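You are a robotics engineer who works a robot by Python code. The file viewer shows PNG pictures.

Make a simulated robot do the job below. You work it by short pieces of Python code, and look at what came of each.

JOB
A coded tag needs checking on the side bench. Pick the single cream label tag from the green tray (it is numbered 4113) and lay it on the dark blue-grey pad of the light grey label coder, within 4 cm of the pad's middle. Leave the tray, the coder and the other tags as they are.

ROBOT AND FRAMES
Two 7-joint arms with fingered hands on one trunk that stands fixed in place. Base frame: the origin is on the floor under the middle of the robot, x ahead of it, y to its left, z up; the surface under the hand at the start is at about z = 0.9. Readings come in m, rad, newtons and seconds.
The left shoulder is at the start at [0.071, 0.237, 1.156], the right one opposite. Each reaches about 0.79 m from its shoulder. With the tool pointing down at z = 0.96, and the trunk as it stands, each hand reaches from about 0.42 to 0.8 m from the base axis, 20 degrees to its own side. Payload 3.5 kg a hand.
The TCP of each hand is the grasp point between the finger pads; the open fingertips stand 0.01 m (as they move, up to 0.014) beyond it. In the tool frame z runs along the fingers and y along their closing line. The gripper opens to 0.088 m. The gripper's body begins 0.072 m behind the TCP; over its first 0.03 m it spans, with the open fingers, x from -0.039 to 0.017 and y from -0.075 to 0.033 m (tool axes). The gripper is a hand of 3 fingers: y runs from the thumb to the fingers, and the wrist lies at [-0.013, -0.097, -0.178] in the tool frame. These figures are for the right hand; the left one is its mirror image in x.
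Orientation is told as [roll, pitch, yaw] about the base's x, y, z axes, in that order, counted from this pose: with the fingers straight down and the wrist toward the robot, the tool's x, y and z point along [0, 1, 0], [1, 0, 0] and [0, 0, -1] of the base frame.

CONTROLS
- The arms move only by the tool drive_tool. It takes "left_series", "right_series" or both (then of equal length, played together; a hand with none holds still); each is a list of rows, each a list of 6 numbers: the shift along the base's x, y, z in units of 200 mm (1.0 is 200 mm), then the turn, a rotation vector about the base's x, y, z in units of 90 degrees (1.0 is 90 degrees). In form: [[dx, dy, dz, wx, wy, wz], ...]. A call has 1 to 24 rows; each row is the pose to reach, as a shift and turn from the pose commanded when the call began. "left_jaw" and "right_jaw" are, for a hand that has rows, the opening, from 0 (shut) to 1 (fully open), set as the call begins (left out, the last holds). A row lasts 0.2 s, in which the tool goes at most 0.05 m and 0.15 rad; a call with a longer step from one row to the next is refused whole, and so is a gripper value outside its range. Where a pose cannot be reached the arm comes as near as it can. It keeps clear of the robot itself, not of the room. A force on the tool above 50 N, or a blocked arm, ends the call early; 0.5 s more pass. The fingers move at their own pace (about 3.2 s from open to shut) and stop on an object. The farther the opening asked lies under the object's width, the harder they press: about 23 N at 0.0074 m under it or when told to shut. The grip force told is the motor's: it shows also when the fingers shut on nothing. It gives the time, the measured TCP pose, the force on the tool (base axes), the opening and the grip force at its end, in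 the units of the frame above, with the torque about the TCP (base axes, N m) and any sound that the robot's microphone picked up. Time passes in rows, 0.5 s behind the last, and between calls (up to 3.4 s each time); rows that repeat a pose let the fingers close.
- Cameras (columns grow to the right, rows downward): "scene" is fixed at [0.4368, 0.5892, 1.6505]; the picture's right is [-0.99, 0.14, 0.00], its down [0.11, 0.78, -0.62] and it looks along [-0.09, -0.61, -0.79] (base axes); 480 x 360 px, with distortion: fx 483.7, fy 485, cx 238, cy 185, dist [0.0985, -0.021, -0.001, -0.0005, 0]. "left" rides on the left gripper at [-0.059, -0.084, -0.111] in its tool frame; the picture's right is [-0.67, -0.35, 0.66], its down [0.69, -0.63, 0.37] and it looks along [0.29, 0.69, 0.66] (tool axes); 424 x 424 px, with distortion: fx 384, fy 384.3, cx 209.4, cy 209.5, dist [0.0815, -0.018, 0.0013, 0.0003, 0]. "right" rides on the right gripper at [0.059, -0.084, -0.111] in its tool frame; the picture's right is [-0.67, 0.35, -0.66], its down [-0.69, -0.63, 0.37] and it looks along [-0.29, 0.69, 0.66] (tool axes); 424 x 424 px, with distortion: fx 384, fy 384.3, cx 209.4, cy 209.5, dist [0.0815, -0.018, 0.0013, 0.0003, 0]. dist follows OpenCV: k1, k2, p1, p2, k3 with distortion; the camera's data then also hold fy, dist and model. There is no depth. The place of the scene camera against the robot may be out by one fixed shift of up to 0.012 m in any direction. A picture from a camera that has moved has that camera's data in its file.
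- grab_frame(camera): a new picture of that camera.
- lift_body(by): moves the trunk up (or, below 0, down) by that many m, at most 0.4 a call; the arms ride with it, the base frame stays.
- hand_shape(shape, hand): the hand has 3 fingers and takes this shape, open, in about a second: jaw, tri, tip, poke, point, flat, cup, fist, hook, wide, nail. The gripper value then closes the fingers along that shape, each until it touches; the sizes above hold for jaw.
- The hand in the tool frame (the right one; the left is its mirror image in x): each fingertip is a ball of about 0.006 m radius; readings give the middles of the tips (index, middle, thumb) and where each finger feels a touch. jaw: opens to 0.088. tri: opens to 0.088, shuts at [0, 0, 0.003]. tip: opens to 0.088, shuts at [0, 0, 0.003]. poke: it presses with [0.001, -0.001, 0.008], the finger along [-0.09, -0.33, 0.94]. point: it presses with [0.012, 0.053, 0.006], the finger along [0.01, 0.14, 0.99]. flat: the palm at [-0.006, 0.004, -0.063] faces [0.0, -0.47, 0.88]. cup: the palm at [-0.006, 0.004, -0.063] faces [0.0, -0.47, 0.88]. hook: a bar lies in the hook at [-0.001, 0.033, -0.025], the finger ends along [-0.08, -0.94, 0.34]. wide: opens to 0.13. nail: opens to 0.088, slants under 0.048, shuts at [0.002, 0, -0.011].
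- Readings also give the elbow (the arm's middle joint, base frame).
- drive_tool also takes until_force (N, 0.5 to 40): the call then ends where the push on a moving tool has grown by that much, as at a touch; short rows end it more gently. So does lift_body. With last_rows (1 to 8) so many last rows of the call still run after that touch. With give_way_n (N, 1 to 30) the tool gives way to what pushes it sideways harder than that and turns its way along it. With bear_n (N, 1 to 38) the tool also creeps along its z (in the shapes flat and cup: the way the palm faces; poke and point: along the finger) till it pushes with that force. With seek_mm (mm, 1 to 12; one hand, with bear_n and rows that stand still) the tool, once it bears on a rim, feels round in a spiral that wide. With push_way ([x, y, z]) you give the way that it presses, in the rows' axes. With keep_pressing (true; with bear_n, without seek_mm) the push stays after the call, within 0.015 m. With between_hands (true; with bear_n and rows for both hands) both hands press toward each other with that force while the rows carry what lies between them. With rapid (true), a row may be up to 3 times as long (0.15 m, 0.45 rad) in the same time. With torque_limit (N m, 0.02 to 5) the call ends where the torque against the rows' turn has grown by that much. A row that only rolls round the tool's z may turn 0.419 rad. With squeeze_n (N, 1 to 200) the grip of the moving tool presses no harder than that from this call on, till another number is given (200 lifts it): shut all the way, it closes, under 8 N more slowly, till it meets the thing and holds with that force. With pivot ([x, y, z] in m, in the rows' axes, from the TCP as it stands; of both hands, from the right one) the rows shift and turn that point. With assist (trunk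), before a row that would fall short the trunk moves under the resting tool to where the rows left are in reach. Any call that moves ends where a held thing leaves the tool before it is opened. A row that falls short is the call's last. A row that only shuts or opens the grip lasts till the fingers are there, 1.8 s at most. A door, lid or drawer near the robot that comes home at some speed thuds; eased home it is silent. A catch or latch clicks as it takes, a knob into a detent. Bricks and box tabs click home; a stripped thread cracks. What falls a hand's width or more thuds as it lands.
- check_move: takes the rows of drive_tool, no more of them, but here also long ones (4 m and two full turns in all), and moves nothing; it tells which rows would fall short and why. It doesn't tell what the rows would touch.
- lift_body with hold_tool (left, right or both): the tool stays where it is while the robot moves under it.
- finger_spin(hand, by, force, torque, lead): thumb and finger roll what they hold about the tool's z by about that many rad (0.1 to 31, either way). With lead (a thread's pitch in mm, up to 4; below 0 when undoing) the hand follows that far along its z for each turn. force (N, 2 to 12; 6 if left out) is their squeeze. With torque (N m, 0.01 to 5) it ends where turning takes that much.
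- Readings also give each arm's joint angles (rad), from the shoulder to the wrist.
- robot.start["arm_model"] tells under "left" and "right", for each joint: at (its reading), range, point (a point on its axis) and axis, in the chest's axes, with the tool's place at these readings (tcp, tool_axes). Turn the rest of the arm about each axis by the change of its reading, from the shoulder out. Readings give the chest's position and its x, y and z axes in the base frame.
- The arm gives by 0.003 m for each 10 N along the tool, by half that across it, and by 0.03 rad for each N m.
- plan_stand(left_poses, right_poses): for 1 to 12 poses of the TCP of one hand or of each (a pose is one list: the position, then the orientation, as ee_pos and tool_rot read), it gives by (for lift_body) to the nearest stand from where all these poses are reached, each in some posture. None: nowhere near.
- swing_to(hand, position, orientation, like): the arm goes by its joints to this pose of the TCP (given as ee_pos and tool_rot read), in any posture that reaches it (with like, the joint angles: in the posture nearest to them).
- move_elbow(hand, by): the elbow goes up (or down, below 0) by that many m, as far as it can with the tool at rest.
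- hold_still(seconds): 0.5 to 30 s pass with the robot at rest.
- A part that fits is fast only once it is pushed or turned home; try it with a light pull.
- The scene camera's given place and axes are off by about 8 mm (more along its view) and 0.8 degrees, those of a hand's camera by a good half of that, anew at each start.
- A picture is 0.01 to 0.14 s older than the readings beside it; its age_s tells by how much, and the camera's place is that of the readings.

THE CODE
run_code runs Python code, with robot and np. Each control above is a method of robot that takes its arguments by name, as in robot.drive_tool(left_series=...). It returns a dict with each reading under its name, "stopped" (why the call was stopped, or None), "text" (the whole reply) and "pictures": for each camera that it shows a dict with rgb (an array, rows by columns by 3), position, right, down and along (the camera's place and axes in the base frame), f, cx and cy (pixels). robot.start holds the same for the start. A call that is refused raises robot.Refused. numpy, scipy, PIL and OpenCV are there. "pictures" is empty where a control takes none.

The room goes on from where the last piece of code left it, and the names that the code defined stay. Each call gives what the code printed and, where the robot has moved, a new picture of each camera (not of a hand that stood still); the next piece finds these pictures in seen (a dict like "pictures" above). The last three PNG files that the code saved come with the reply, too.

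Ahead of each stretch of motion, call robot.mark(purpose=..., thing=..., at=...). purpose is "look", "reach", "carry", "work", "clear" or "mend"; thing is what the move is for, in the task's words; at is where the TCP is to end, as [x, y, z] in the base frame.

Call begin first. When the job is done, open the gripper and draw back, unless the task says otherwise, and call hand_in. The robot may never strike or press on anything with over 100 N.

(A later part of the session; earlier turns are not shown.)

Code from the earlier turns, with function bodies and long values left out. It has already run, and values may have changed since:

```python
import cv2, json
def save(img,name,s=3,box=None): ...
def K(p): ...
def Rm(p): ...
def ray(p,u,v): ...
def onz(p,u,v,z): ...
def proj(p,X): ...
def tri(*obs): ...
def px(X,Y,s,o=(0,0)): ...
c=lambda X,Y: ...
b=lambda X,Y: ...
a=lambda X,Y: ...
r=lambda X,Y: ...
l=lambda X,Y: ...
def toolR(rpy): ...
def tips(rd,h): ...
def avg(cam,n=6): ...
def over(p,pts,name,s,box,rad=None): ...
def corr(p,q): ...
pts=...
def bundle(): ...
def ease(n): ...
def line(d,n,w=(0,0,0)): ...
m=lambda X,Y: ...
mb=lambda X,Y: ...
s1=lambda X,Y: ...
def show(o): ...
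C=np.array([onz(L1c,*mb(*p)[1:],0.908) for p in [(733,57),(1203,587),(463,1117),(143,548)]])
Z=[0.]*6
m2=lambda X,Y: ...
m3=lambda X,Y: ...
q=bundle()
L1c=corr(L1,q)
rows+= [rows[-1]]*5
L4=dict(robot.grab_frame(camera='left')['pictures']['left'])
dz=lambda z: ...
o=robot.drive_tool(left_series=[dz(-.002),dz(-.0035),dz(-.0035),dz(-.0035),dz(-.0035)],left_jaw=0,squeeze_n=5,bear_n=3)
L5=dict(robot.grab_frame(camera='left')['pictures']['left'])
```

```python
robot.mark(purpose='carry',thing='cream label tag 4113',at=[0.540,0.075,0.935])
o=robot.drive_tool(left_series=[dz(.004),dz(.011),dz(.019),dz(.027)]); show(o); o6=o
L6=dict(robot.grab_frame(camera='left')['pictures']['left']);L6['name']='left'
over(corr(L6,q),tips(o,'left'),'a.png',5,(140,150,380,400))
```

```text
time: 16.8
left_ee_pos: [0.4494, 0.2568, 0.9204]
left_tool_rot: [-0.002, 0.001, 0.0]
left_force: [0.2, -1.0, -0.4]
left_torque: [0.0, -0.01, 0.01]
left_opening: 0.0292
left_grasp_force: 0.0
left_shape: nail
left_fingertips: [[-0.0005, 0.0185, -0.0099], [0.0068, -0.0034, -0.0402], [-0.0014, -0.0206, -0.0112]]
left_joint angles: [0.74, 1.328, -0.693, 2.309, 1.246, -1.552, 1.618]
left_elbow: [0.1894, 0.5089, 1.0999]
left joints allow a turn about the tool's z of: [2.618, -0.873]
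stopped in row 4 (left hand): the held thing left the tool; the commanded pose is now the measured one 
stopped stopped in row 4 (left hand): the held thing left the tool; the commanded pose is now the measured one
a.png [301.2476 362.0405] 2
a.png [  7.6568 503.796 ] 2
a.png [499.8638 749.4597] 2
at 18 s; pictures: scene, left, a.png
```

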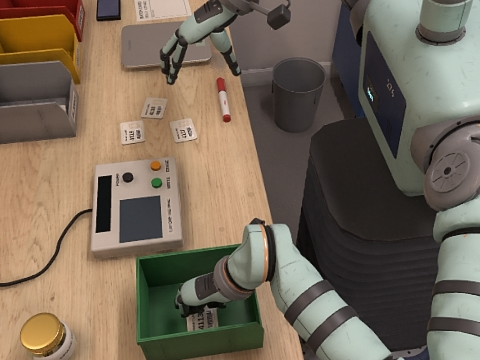

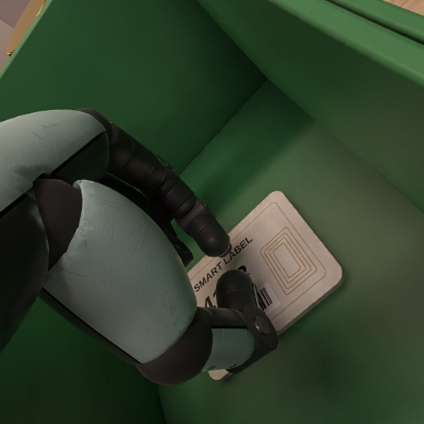

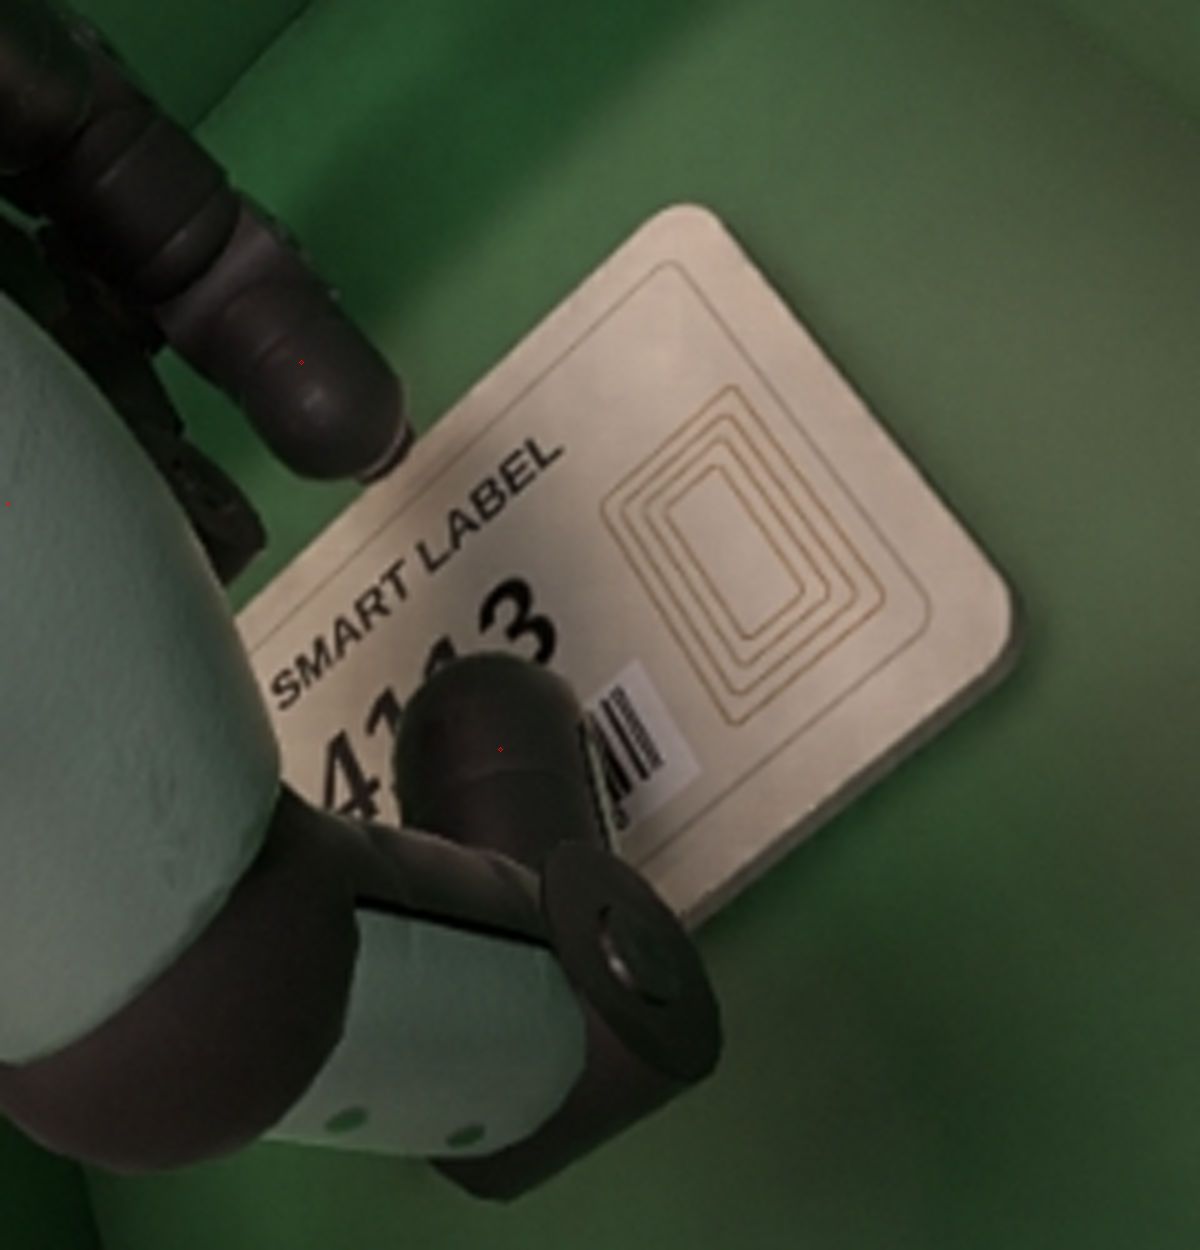

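```python
def coil(Lp,ps,z=0.9075):
    Lc=corr(Lp,q); return np.array([onz(Lc,*px(*p,5,(140,150)),z) for p in ps])
for Lp,ps in ((L4,[(665,329),(817,546),(662,683),(526,458)]),(L5,[(615,304),(770,522),(610,669),(473,439)]),(L6,[(735,383),(885,600),(736,726),(600,507)])):
    k=coil(Lp,ps); print(k,k.mean(0),Lp['position'])
print(np.array([onz(L1c,*pts[n][0][1:],.9075) for n in ('k1','k2','k3','k4')]).mean(0), np.array([onz(L1c,*mb(*p)[1:],0.9075) for p in [(733,57),(1203,587),(463,1117),(143,548)]]).mean(0))
```

```text
[[0.4546 0.233  0.9075]
 [0.4326 0.2333 0.9075]
 [0.4324 0.2476 0.9075]
 [0.4546 0.2477 0.9075]] [0.4436 0.2404 0.9075] [0.3636 0.199  1.0182]
[[0.4539 0.2334 0.9075]
 [0.4319 0.2333 0.9075]
 [0.4315 0.2478 0.9075]
 [0.4539 0.2481 0.9075]] [0.4428 0.2407 0.9075] [0.3629 0.1988 1.0115]
[[0.4553 0.2345 0.9075]
 [0.433  0.2351 0.9075]
 [0.4329 0.2493 0.9075]
 [0.4552 0.2493 0.9075]] [0.4441 0.242  0.9075] [0.3637 0.1997 1.0294]
[0.4431 0.2408 0.9075] [0.4484 0.2588 0.9075]
at 18 s; pictures: none, as the robot has not moved
```

```python
robot.mark(purpose='mend',thing='cream label tag 4113',at=[0.448,0.2595,0.898])
zs=[.001,.003,.006,.009,.012,.015,.0175,.0195,.0215,.023]
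rows=[[0,min(i+1,4)/4*.0015/.2,-z/.2,0,0,0] for i,z in enumerate(zs)]
o=robot.drive_tool(left_series=rows,left_jaw=0.605,until_force=4); show(o)
def look():
    Lp=dict(robot.grab_frame(camera='left')['pictures']['left']);Lp['name']='left'; print('cam',Lp['position'])
    save(Lp['rgb'],'a.png',5,(140,150,380,400)); return Lp
L7=look()
```

```text
time: 20.1
left_ee_pos: [0.4493, 0.2579, 0.9028]
left_tool_rot: [-0.001, -0.001, 0.0]
left_force: [0.3, 0.3, 1.7]
left_torque: [0.01, -0.07, -0.01]
left_opening: 0.0537
left_grasp_force: 0.1
left_shape: nail
left_fingertips: [[0.0, 0.0313, -0.0069], [0.0069, -0.0026, -0.0383], [-0.0011, -0.0346, -0.009]]
left_touch: [[-0.0027, 0.0317, 0.0002], -, -]
left_joint angles: [0.703, 1.309, -0.705, 2.293, 1.183, -1.52, 1.604]
left_elbow: [0.1871, 0.508, 1.0894]
left joints allow a turn about the tool's z of: [5.236, -0.873]
stopped in row 9 (left hand): the force on the tool changed by as much as was asked; the commanded pose now lies on the row's line, as far along as the tool got 
stopped stopped in row 9 (left hand): the force on the tool changed by as much as was asked; the commanded pose now lies on the row's line, as far along as the tool got
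cam [0.3639 0.201  1.0131]
at 20 s; pictures: scene, left, a.png
```

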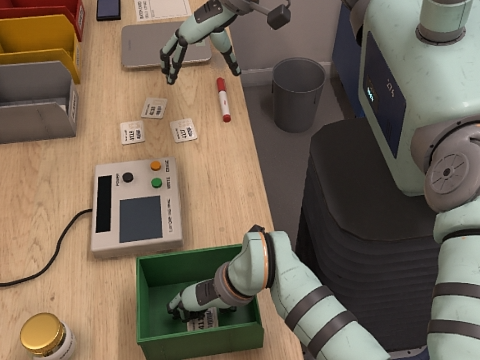

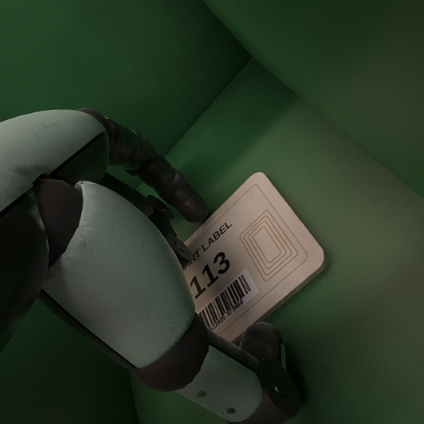

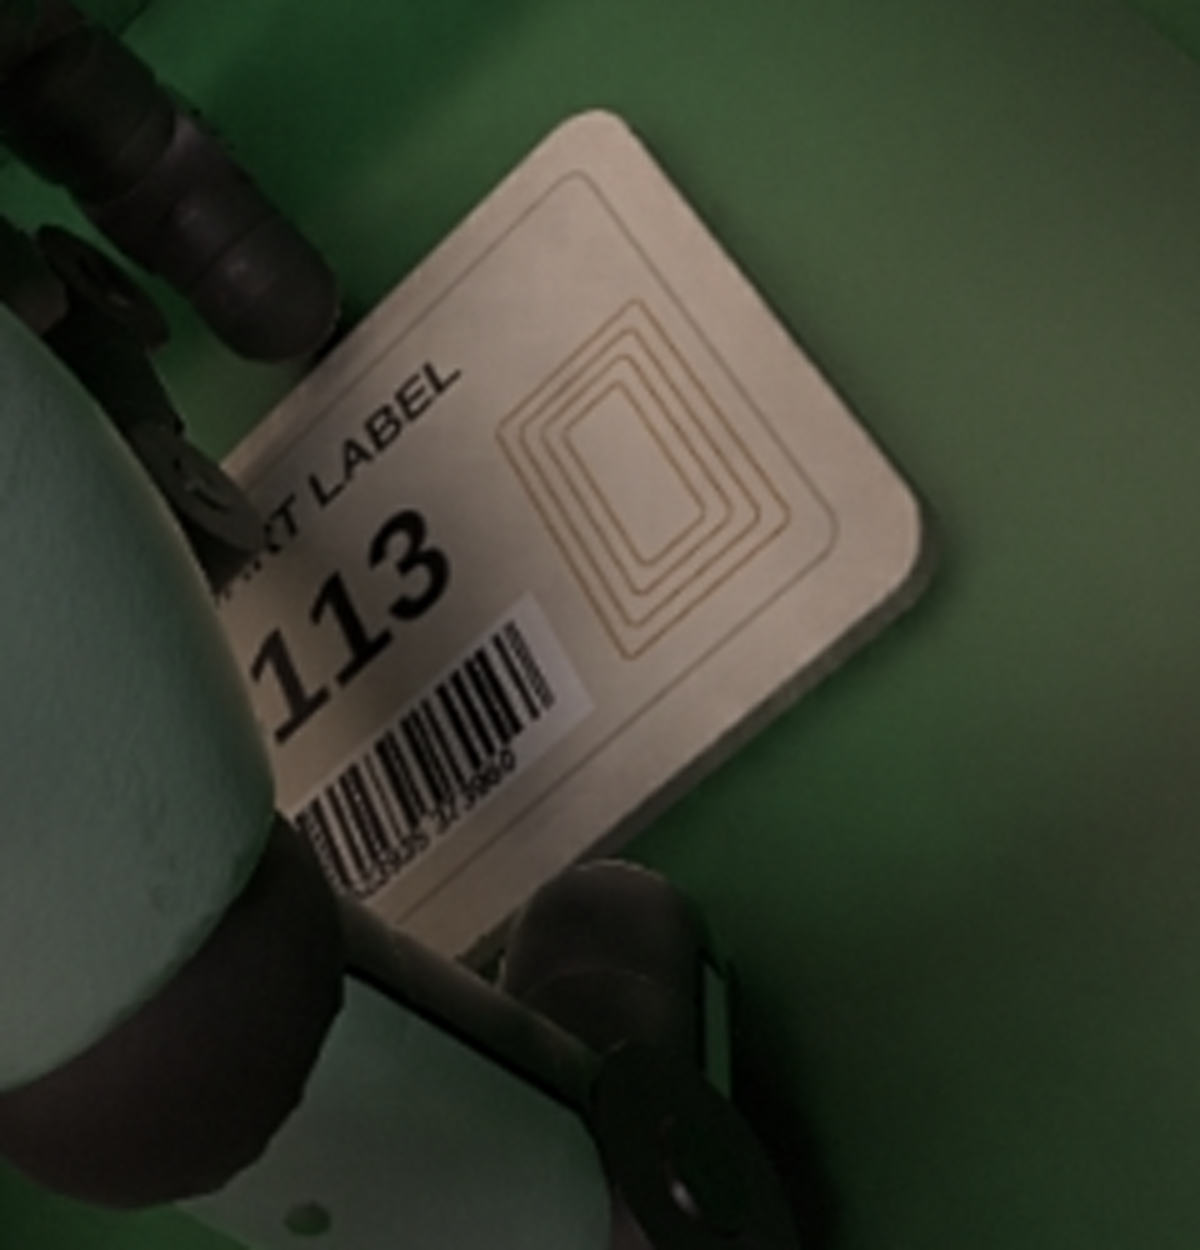

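```python
o=robot.drive_tool(left_series=[dz(-.002),dz(-.0035),dz(-.0035),dz(-.0035),dz(-.0035)],left_jaw=0.548,bear_n=4); show(o)
L8=look()
```

```text
time: 21.6
left_ee_pos: [0.4497, 0.2583, 0.9004]
left_tool_rot: [-0.001, 0.001, 0.0]
left_force: [0.6, 0.1, 1.8]
left_mean force: [0.2, -0.25, 2.82]
left_torque: [0.02, 0.04, -0.01]
left_opening: 0.0458
left_grasp_force: 0.0
left_shape: nail
left_fingertips: [[-0.0007, 0.029, -0.0113], [0.007, -0.0031, -0.0443], [-0.0002, -0.0295, -0.0112]]
left_touch: [[-0.0002, 0.0265, -0.007], -, [0.0021, -0.0255, -0.0053]]
left_joint angles: [0.696, 1.304, -0.71, 2.288, 1.171, -1.515, 1.6]
left_elbow: [0.1877, 0.5095, 1.084]
left joints allow a turn about the tool's z of: [5.236, -0.873] 
stopped None
cam [0.3636 0.2004 1.011 ]
at 22 s; pictures: scene, left, a.png
```

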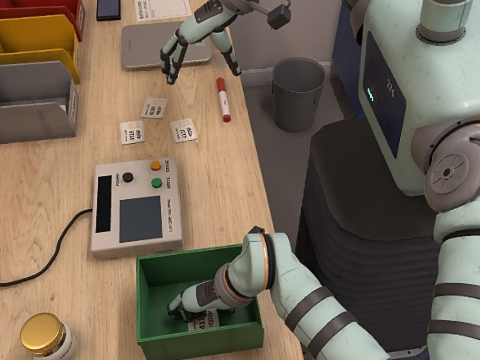

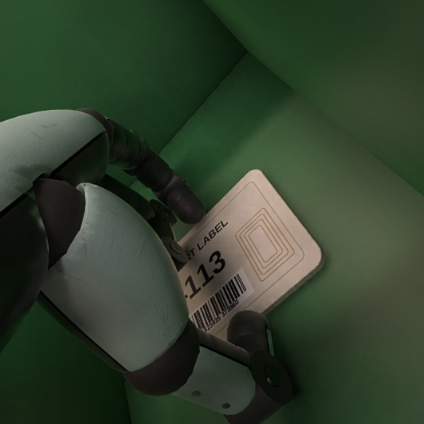

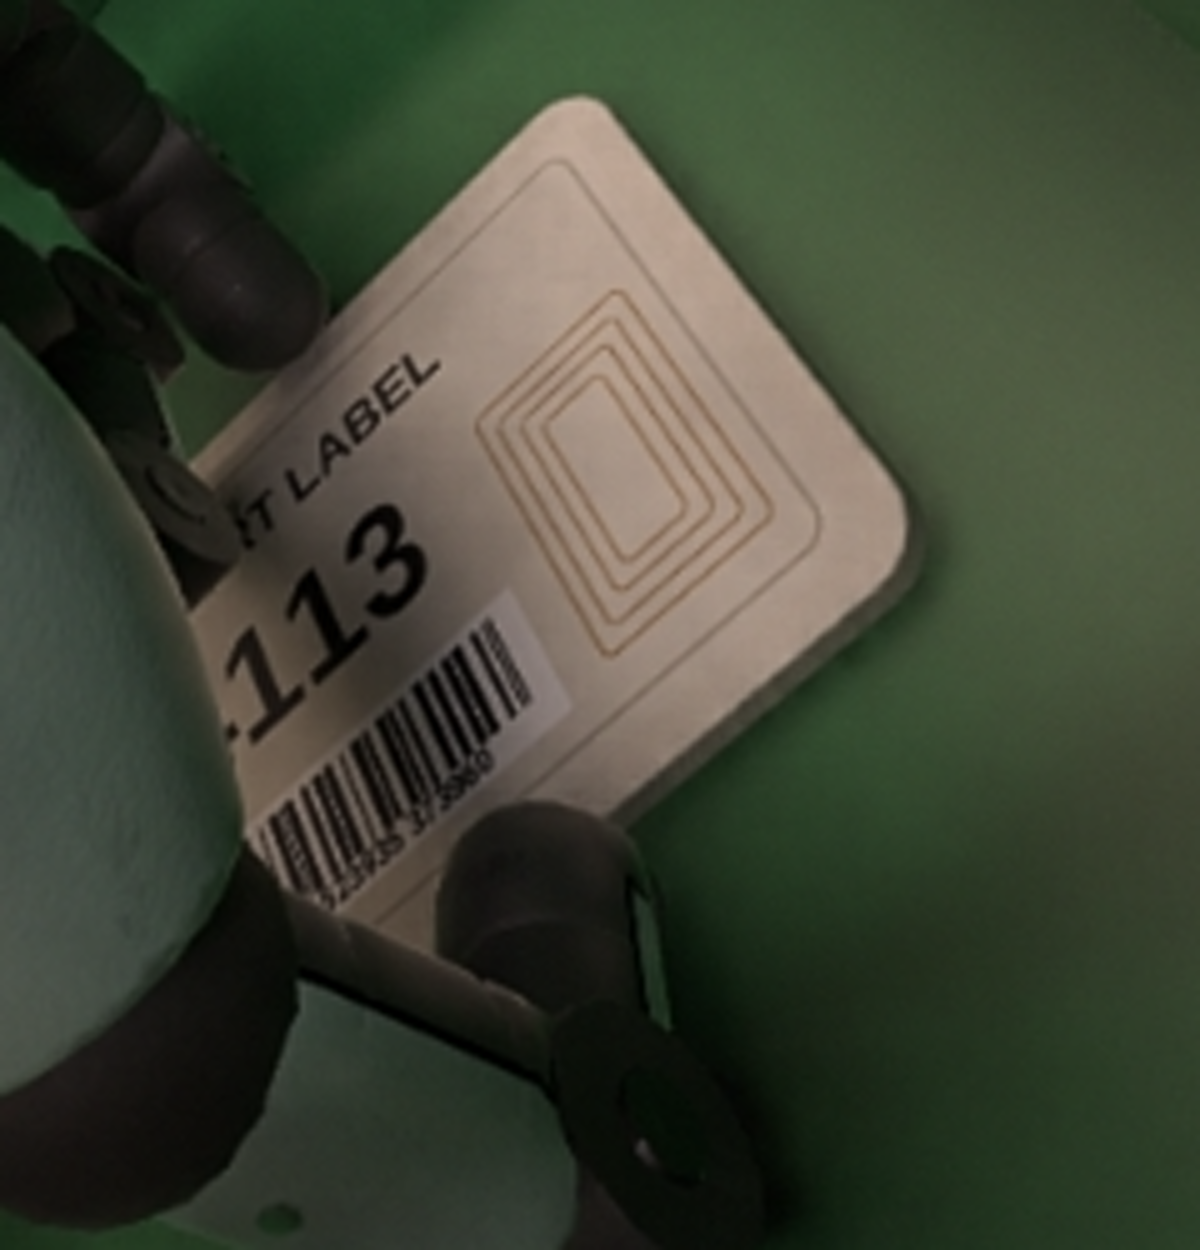

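```python
o=robot.drive_tool(left_series=[Z,dz(-.0005),dz(-.001),dz(-.001),dz(-.001)],left_jaw=0.584,bear_n=7,keep_pressing=True); show(o)
L9=look(); print(tips(o,'left'))
```

```text
time: 23.1
left_ee_pos: [0.4489, 0.2585, 0.9002]
left_tool_rot: [-0.001, -0.001, 0.0]
left_force: [-1.2, -0.8, 7.2]
left_mean force: [-0.03, 0.01, 7.12]
left_still pressing with: 7
left_torque: [0.01, 0.05, 0.0]
left_opening: 0.051
left_grasp_force: 0.0
left_shape: nail
left_fingertips: [[-0.0002, 0.032, -0.0084], [0.0063, -0.0038, -0.039], [-0.0013, -0.0327, -0.0091]]
left_touch: [[-0.0021, 0.0313, -0.0021], -, [0.0022, -0.0298, -0.002]]
left_joint angles: [0.7, 1.306, -0.707, 2.29, 1.176, -1.515, 1.6]
left_elbow: [0.1905, 0.5097, 1.0892]
left joints allow a turn about the tool's z of: [5.236, -0.873] 
stopped None
cam [0.3634 0.2002 1.0104]
[[0.4809 0.2583 0.9086]
 [0.4451 0.2648 0.9392]
 [0.4162 0.2572 0.9093]]
at 23 s; pictures: scene, left, a.png
```

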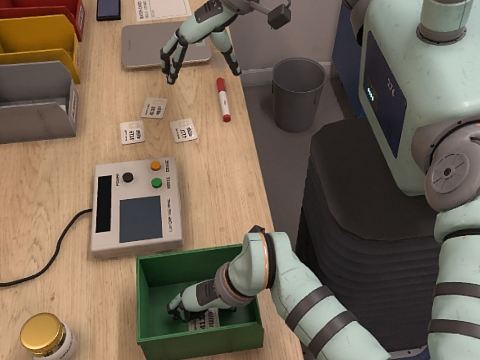

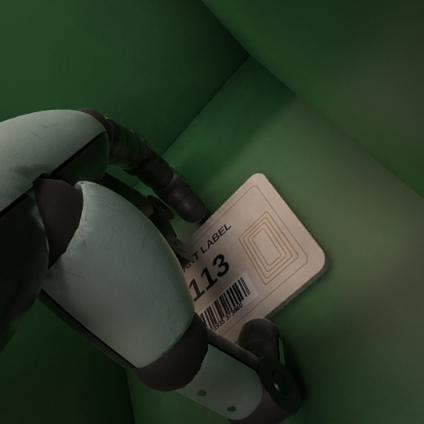

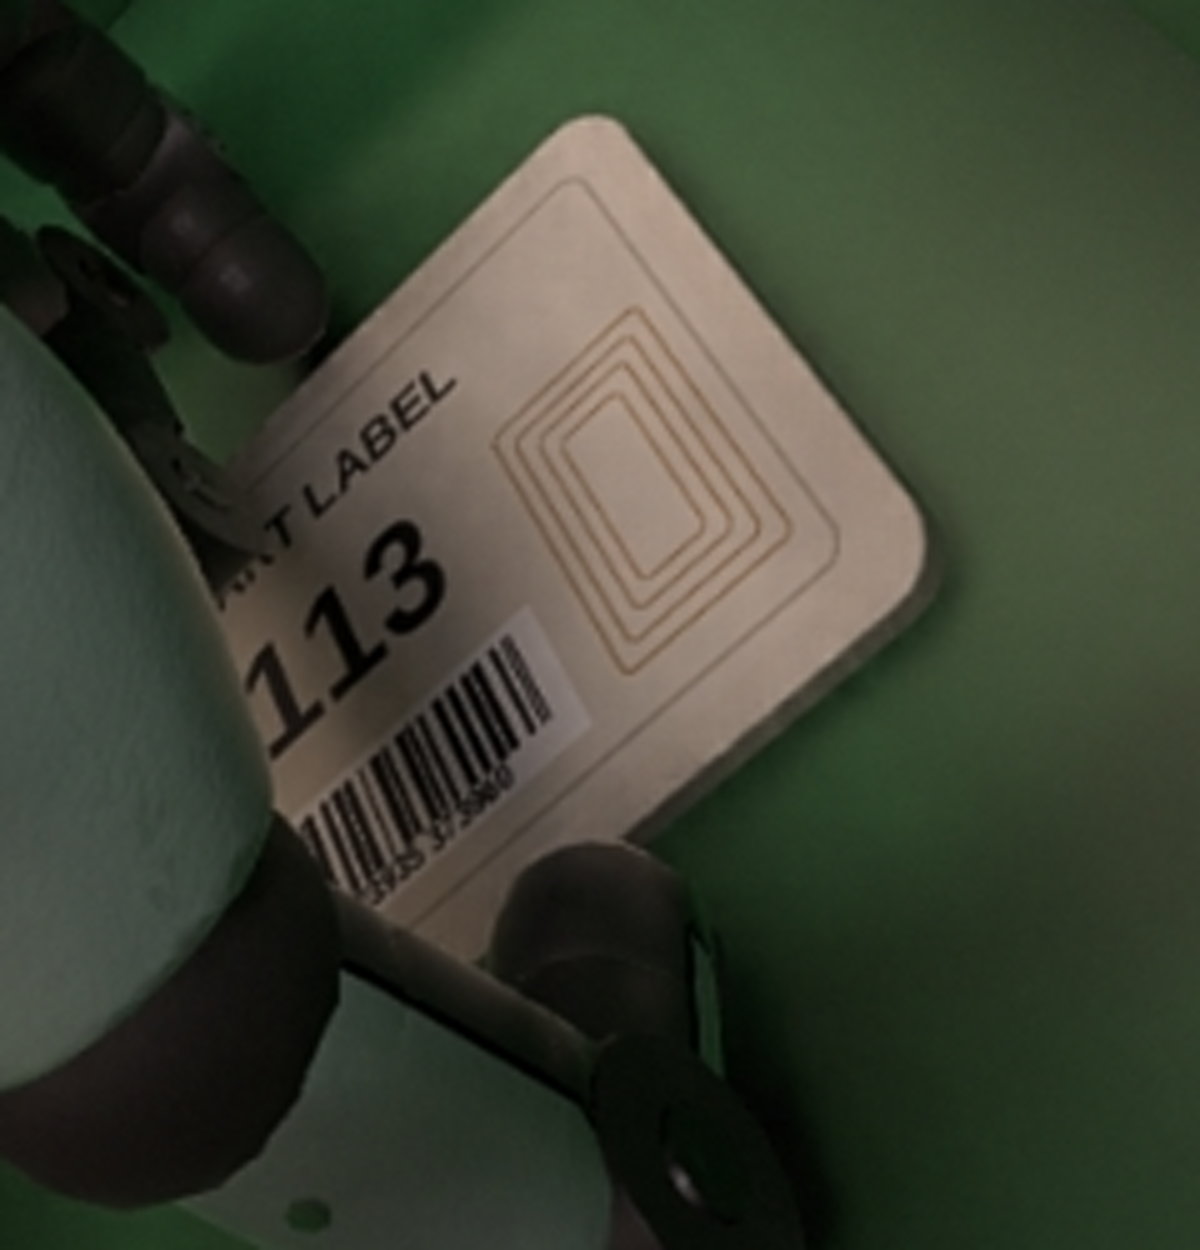

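```python
robot.mark(purpose='reach',thing='cream label tag 4113',at=[0.448,0.259,0.898])
o=robot.drive_tool(left_series=[dz(-.002)]*5,left_jaw=0,squeeze_n=5,bear_n=6); show(o)
L10=look(); print(tips(o,'left'))
```

```text
time: 24.5
left_ee_pos: [0.4491, 0.2593, 0.8988]
left_tool_rot: [-0.001, -0.001, 0.0]
left_force: [-1.1, 0.1, 6.4]
left_mean force: [-0.29, -0.23, 5.05]
left_torque: [-0.03, 0.0, 0.01]
left_opening: 0.0449
left_grasp_force: 4.9
left_shape: nail
left_fingertips: [[0.0005, 0.0289, -0.0109], [0.0068, -0.003, -0.0448], [-0.0005, -0.0269, -0.0122]]
left_touch: [[0.0027, 0.0274, -0.0074], -, [0.0017, -0.0231, -0.0057]]
left_joint angles: [0.695, 1.304, -0.709, 2.286, 1.166, -1.51, 1.597]
left_elbow: [0.1864, 0.5065, 1.0833]
left joints allow a turn about the tool's z of: [5.236, -0.873] 
stopped None
cam [0.3648 0.2001 1.0096]
[[0.478  0.2598 0.9097]
 [0.4461 0.2661 0.9436]
 [0.4222 0.2588 0.911 ]]
at 25 s; pictures: scene, left, a.png
```

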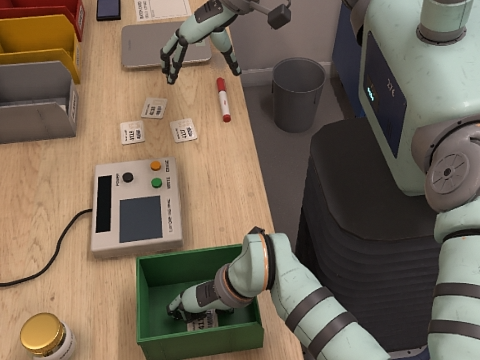

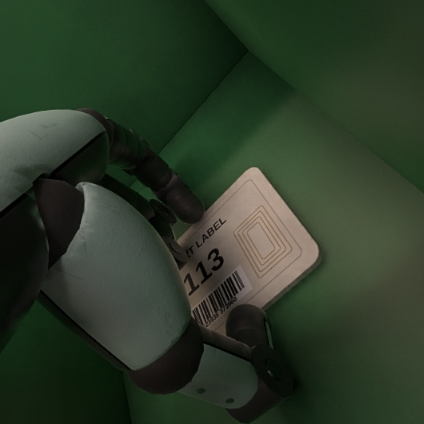

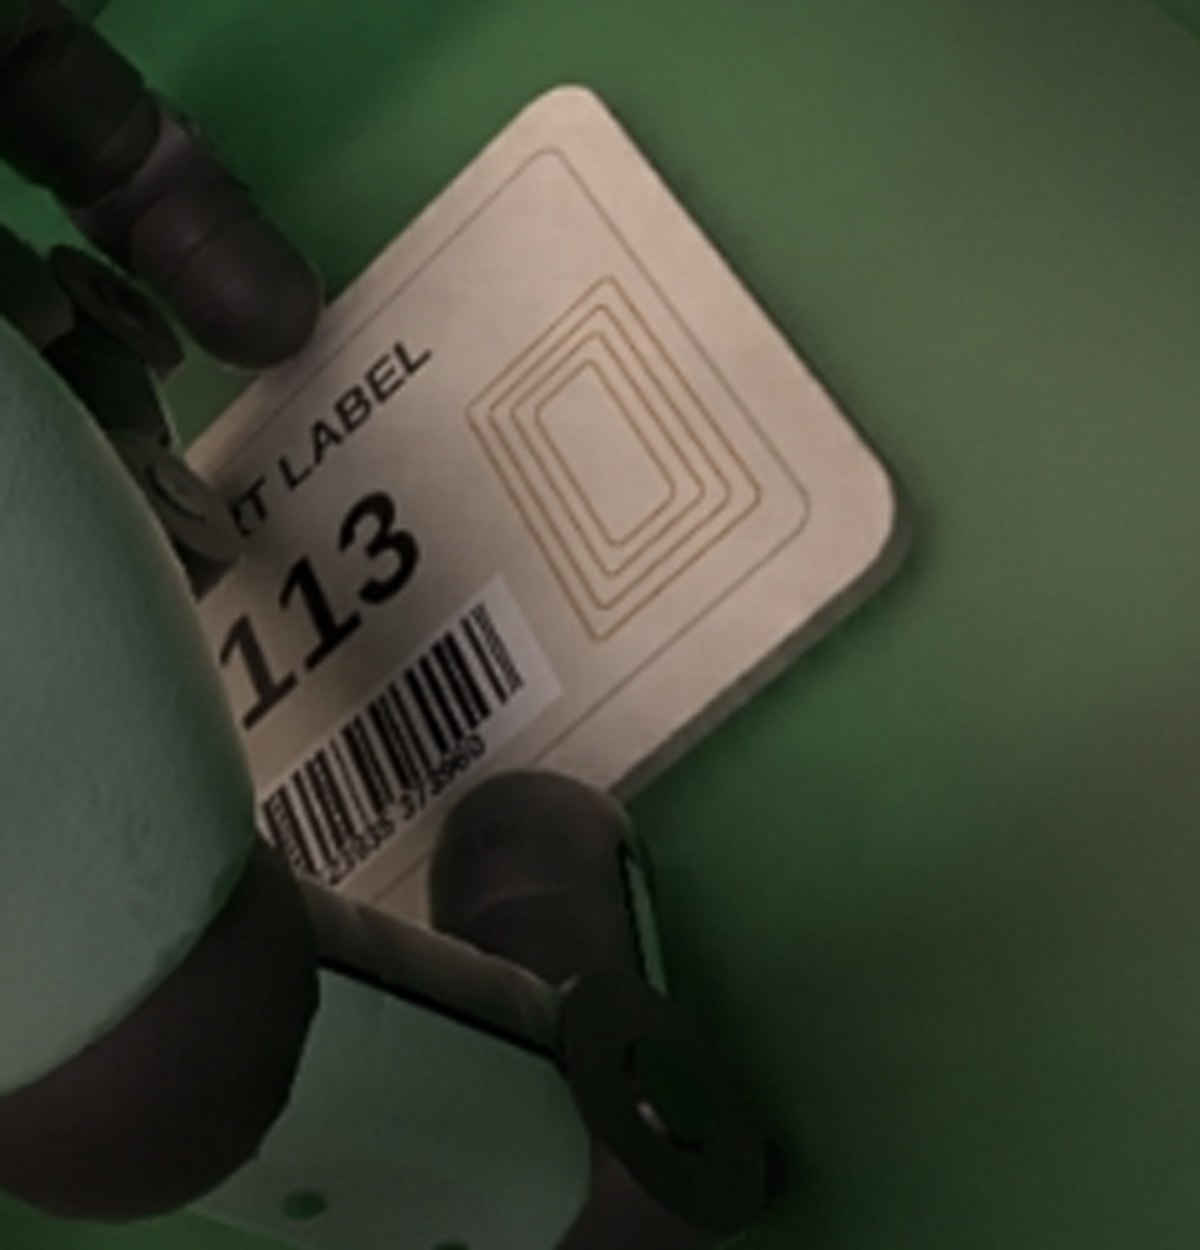

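```python
robot.mark(purpose='carry',thing='cream label tag 4113',at=[0.540,0.075,0.933])
o=robot.drive_tool(left_series=[dz(.003),dz(.008),dz(.016),dz(.024)]); show(o)
L11=look(); print(tips(o,'left'))
```

```text
time: 25.7
left_ee_pos: [0.4498, 0.2575, 0.9211]
left_tool_rot: [-0.002, 0.001, 0.0]
left_force: [0.0, 0.4, -0.3]
left_torque: [0.02, 0.04, -0.02]
left_opening: 0.0449
left_grasp_force: 5.0
left_shape: nail
left_fingertips: [[0.0005, 0.0289, -0.0109], [0.008, -0.0033, -0.0473], [-0.0007, -0.0275, -0.0112]]
left_touch: [[0.0038, 0.0262, -0.0058], -, [0.0022, -0.0226, -0.0055]]
left_joint angles: [0.744, 1.332, -0.689, 2.307, 1.253, -1.55, 1.614]
left_elbow: [0.1908, 0.5064, 1.1009]
left joints allow a turn about the tool's z of: [2.618, -0.873] 
stopped None
cam [0.3667 0.1993 1.0323]
[[0.4787 0.258  0.932 ]
 [0.4465 0.2656 0.9684]
 [0.4223 0.2568 0.9323]]
at 26 s; pictures: scene, left, a.png
```

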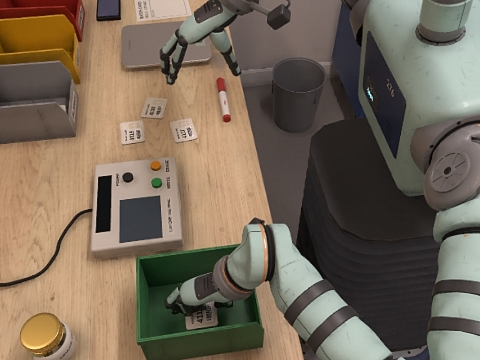

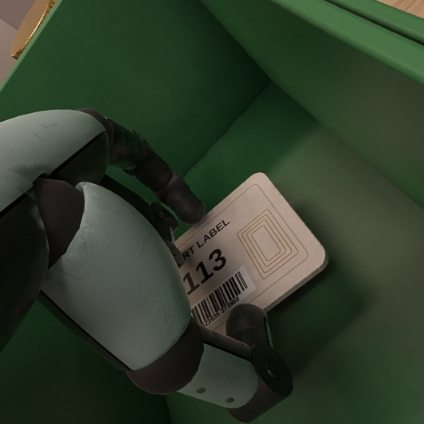

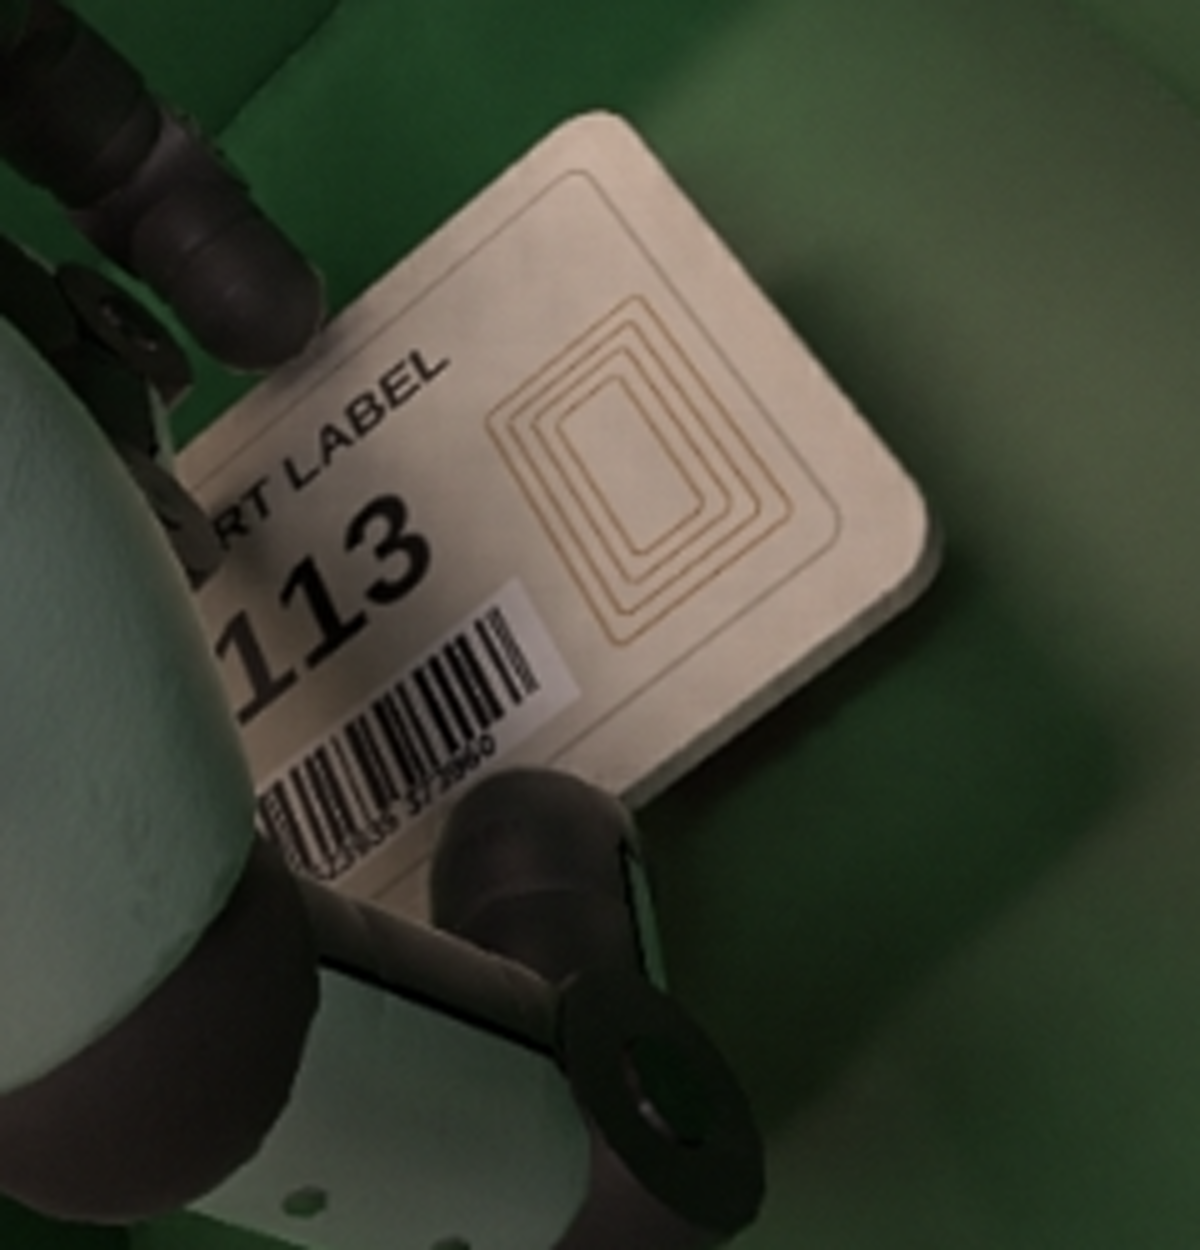

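```python
def flow(A,B):
    a_=cv2.cvtColor(A['rgb'],cv2.COLOR_RGB2GRAY);b_=cv2.cvtColor(B['rgb'],cv2.COLOR_RGB2GRAY)
    p0=np.float32([px(*p,5,(140,150)) for p in [(638,294),(793,510),(622,646),(400,530),(330,850)]])[:,None]
    p1,_,_=cv2.calcOpticalFlowPyrLK(a_,b_,p0,None,winSize=(15,15)); return (p1-p0)[:,0]
print(flow(L11,seen['left']))
from scipy.interpolate import CubicSpline, PchipInterpolator
e=np.array([0.4502,0.258,0.9215])
W=np.array([e,[0.4505,0.258,0.96],[0.453,0.254,1.005],[0.464,0.228,1.033],[0.485,0.185,1.038],[0.508,0.138,1.028],[0.531,0.092,0.992],[0.5405,0.075,0.952]])
s=np.r_[0,np.cumsum(np.linalg.norm(np.diff(W,axis=0),axis=1))]; sp=PchipInterpolator(s,W)
v=np.array([4,7,8,9,10,12,14,16,18,19,20,20,20,20,20,20,20,19,18,16,13,10,7,3.]); ss=np.cumsum(v)/v.sum()*s[-1]
path=sp(ss); print(s[-1],path)
rows=[[float(x) for x in (p-e)/.2]+[0,0,0] for p in path]
print(robot.check_move(left_series=rows)['text'])
```

```text
[[-2.2497 -2.9435]
 [ 0.0501  0.015 ]
 [ 0.0671 -0.0276]
 [ 0.0192 -0.0206]
 [ 0.0181  0.0213]]
0.33216298273844175 [[0.4502 0.258  0.9254]
 [0.4502 0.258  0.9322]
 [0.4503 0.258  0.9399]
 [0.4504 0.258  0.9486]
 [0.4505 0.258  0.9583]
 [0.4507 0.2578 0.9702]
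 [0.4513 0.2568 0.9844]
 [0.4524 0.2549 0.9996]
 [0.4549 0.2498 1.0147]
 [0.4605 0.2362 1.029 ]
 [0.4674 0.2207 1.0346]
 [0.476  0.2031 1.0371]
 [0.4849 0.1852 1.038 ]
 [0.4934 0.1677 1.0363]
 [0.5019 0.1504 1.032 ]
 [0.5098 0.1343 1.0266]
 [0.5176 0.1184 1.0177]
 [0.5246 0.1044 1.0063]
 [0.5302 0.0935 0.9941]
 [0.5342 0.0861 0.9823]
 [0.537  0.081  0.9712]
 [0.5389 0.0777 0.9618]
 [0.54   0.0757 0.955 ]
 [0.5405 0.075  0.952 ]]
every row is in reach
left fingertips at the last pose, as now bent (base frame): [[0.568, 0.076, 0.962], [0.537, 0.084, 0.998], [0.512, 0.075, 0.962]]
at 26 s; pictures: scene
```

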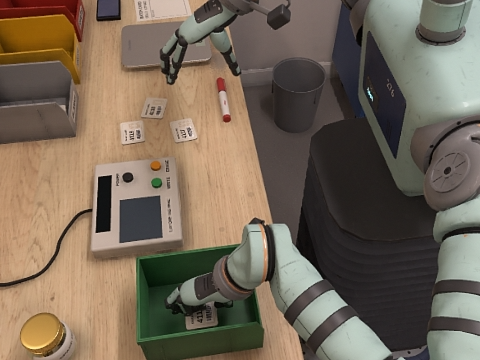

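```python
o=robot.drive_tool(left_series=rows); show(o)
L12=look(); print(flow(L11,L12))
pad=np.array([[0.5768,0.0287,0.937],[0.5039,0.0284,0.937],[0.5776,0.1212,0.937],[0.5045,0.121,0.937]])
over(corr(L12,q),pad,'b.png',3,(0,0,424,424))
```

```text
time: 31.0
left_ee_pos: [0.539, 0.0755, 0.9506]
left_tool_rot: [-0.001, 0.001, 0.0]
left_force: [-0.1, 0.1, 0.0]
left_torque: [-0.01, 0.0, -0.03]
left_opening: 0.0446
left_grasp_force: 5.7
left_shape: nail
left_fingertips: [[0.0005, 0.0289, -0.0109], [0.008, -0.0033, -0.0473], [0.0001, -0.0274, -0.0107]]
left_touch: [[0.0043, 0.0278, -0.0068], -, [0.0033, -0.0237, -0.005]]
left_joint angles: [1.283, 0.73, -0.998, 1.861, 1.349, -1.895, 1.876]
left_elbow: [0.3411, 0.3553, 1.0875]
left joints allow a turn about the tool's z of: [2.618, -1.047] 
stopped None
cam [0.4538 0.0167 1.0618]
[[-178.4442 -235.6717]
 [ 143.4936   22.1866]
 [ 172.8265  -88.9084]
 [  14.9147    1.2715]
 [  -1.2809   -1.5367]]
b.png [882.2737 435.5496] 2
b.png [1253.2023  808.7381] 2
b.png [473.6761 832.9506] 2
b.png [ 623.5577 1288.7885] 2
at 31 s; pictures: scene, left, a.png, b.png
```

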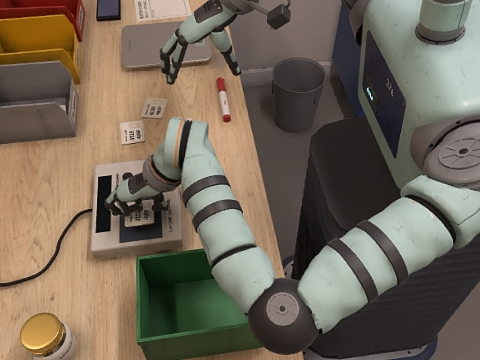

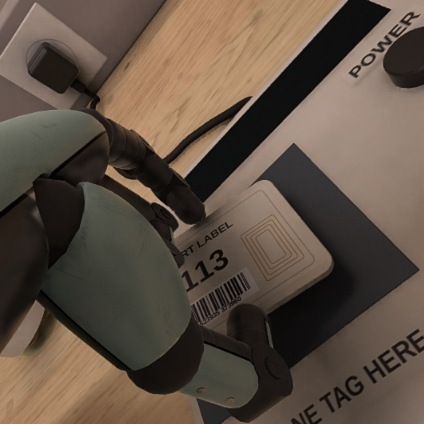

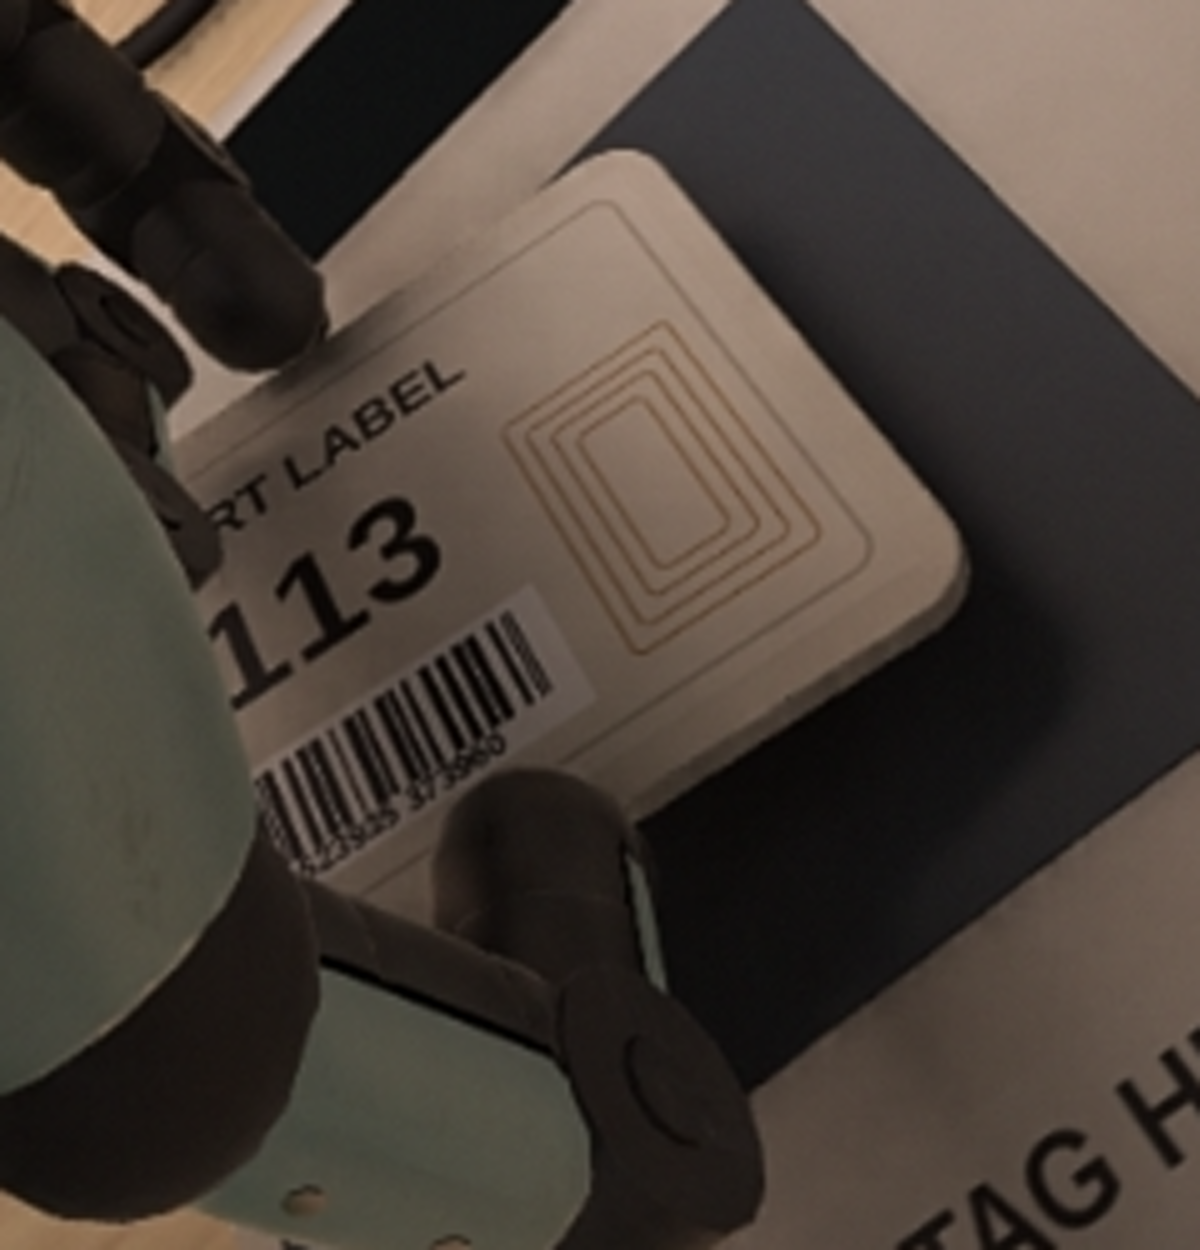

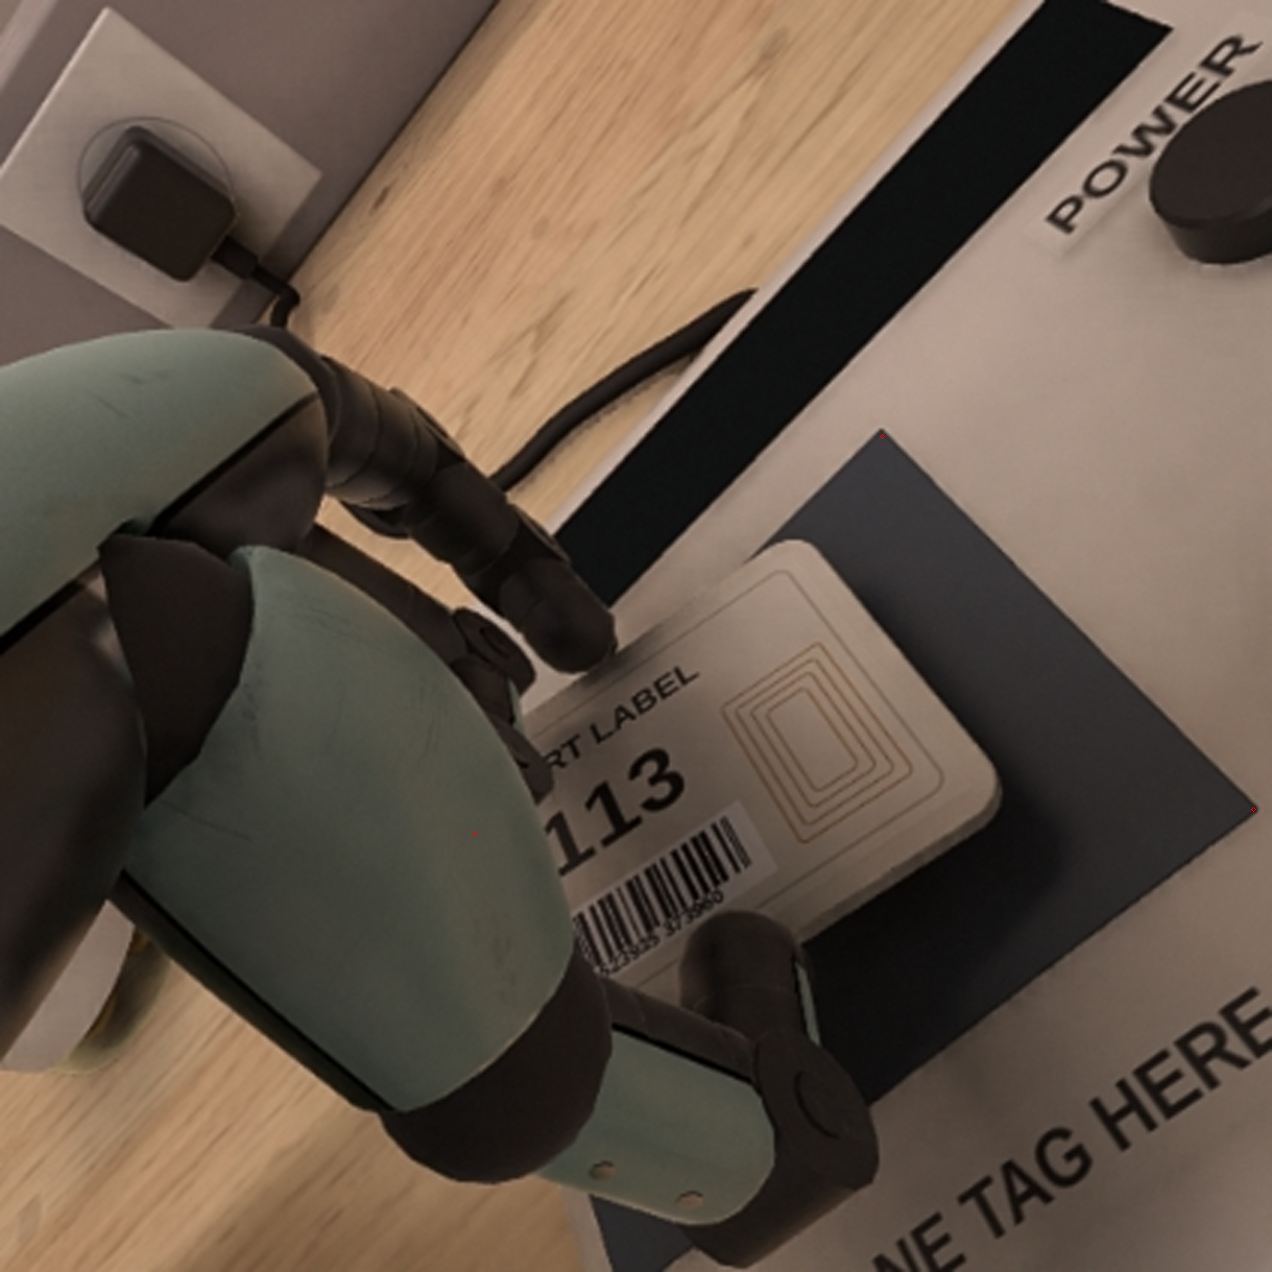

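```python
zs=[.004,.008,.011,.014,.0165,.0185,.0205,.022,.0235]
o=robot.drive_tool(left_series=[[min(i+1,3)/3*.001/.2,0,-z/.2,0,0,0] for i,z in enumerate(zs)],until_force=3); show(o)
L13=look()
```

```text
time: 33.0
left_ee_pos: [0.541, 0.076, 0.9347]
left_tool_rot: [-0.001, -0.001, 0.0]
left_force: [0.9, -0.2, 1.2]
left_torque: [0.02, -0.05, -0.04]
left_opening: 0.0449
left_grasp_force: 4.9
left_shape: nail
left_fingertips: [[0.0005, 0.0289, -0.0109], [0.008, -0.0033, -0.0473], [0.0001, -0.0274, -0.0107]]
left_touch: [[0.0032, 0.027, -0.0054], -, [0.0019, -0.0236, -0.0047]]
left_joint angles: [1.25, 0.719, -1.009, 1.847, 1.293, -1.857, 1.854]
left_elbow: [0.338, 0.3547, 1.0782]
left joints allow a turn about the tool's z of: [2.793, -0.873]
stopped in row 8 (left hand): the force on the tool changed by as much as was asked; the commanded pose now lies on the row's line, as far along as the tool got 
stopped stopped in row 8 (left hand): the force on the tool changed by as much as was asked; the commanded pose now lies on the row's line, as far along as the tool got
cam [0.456  0.0162 1.0451]
at 33 s; pictures: scene, left, a.png
```

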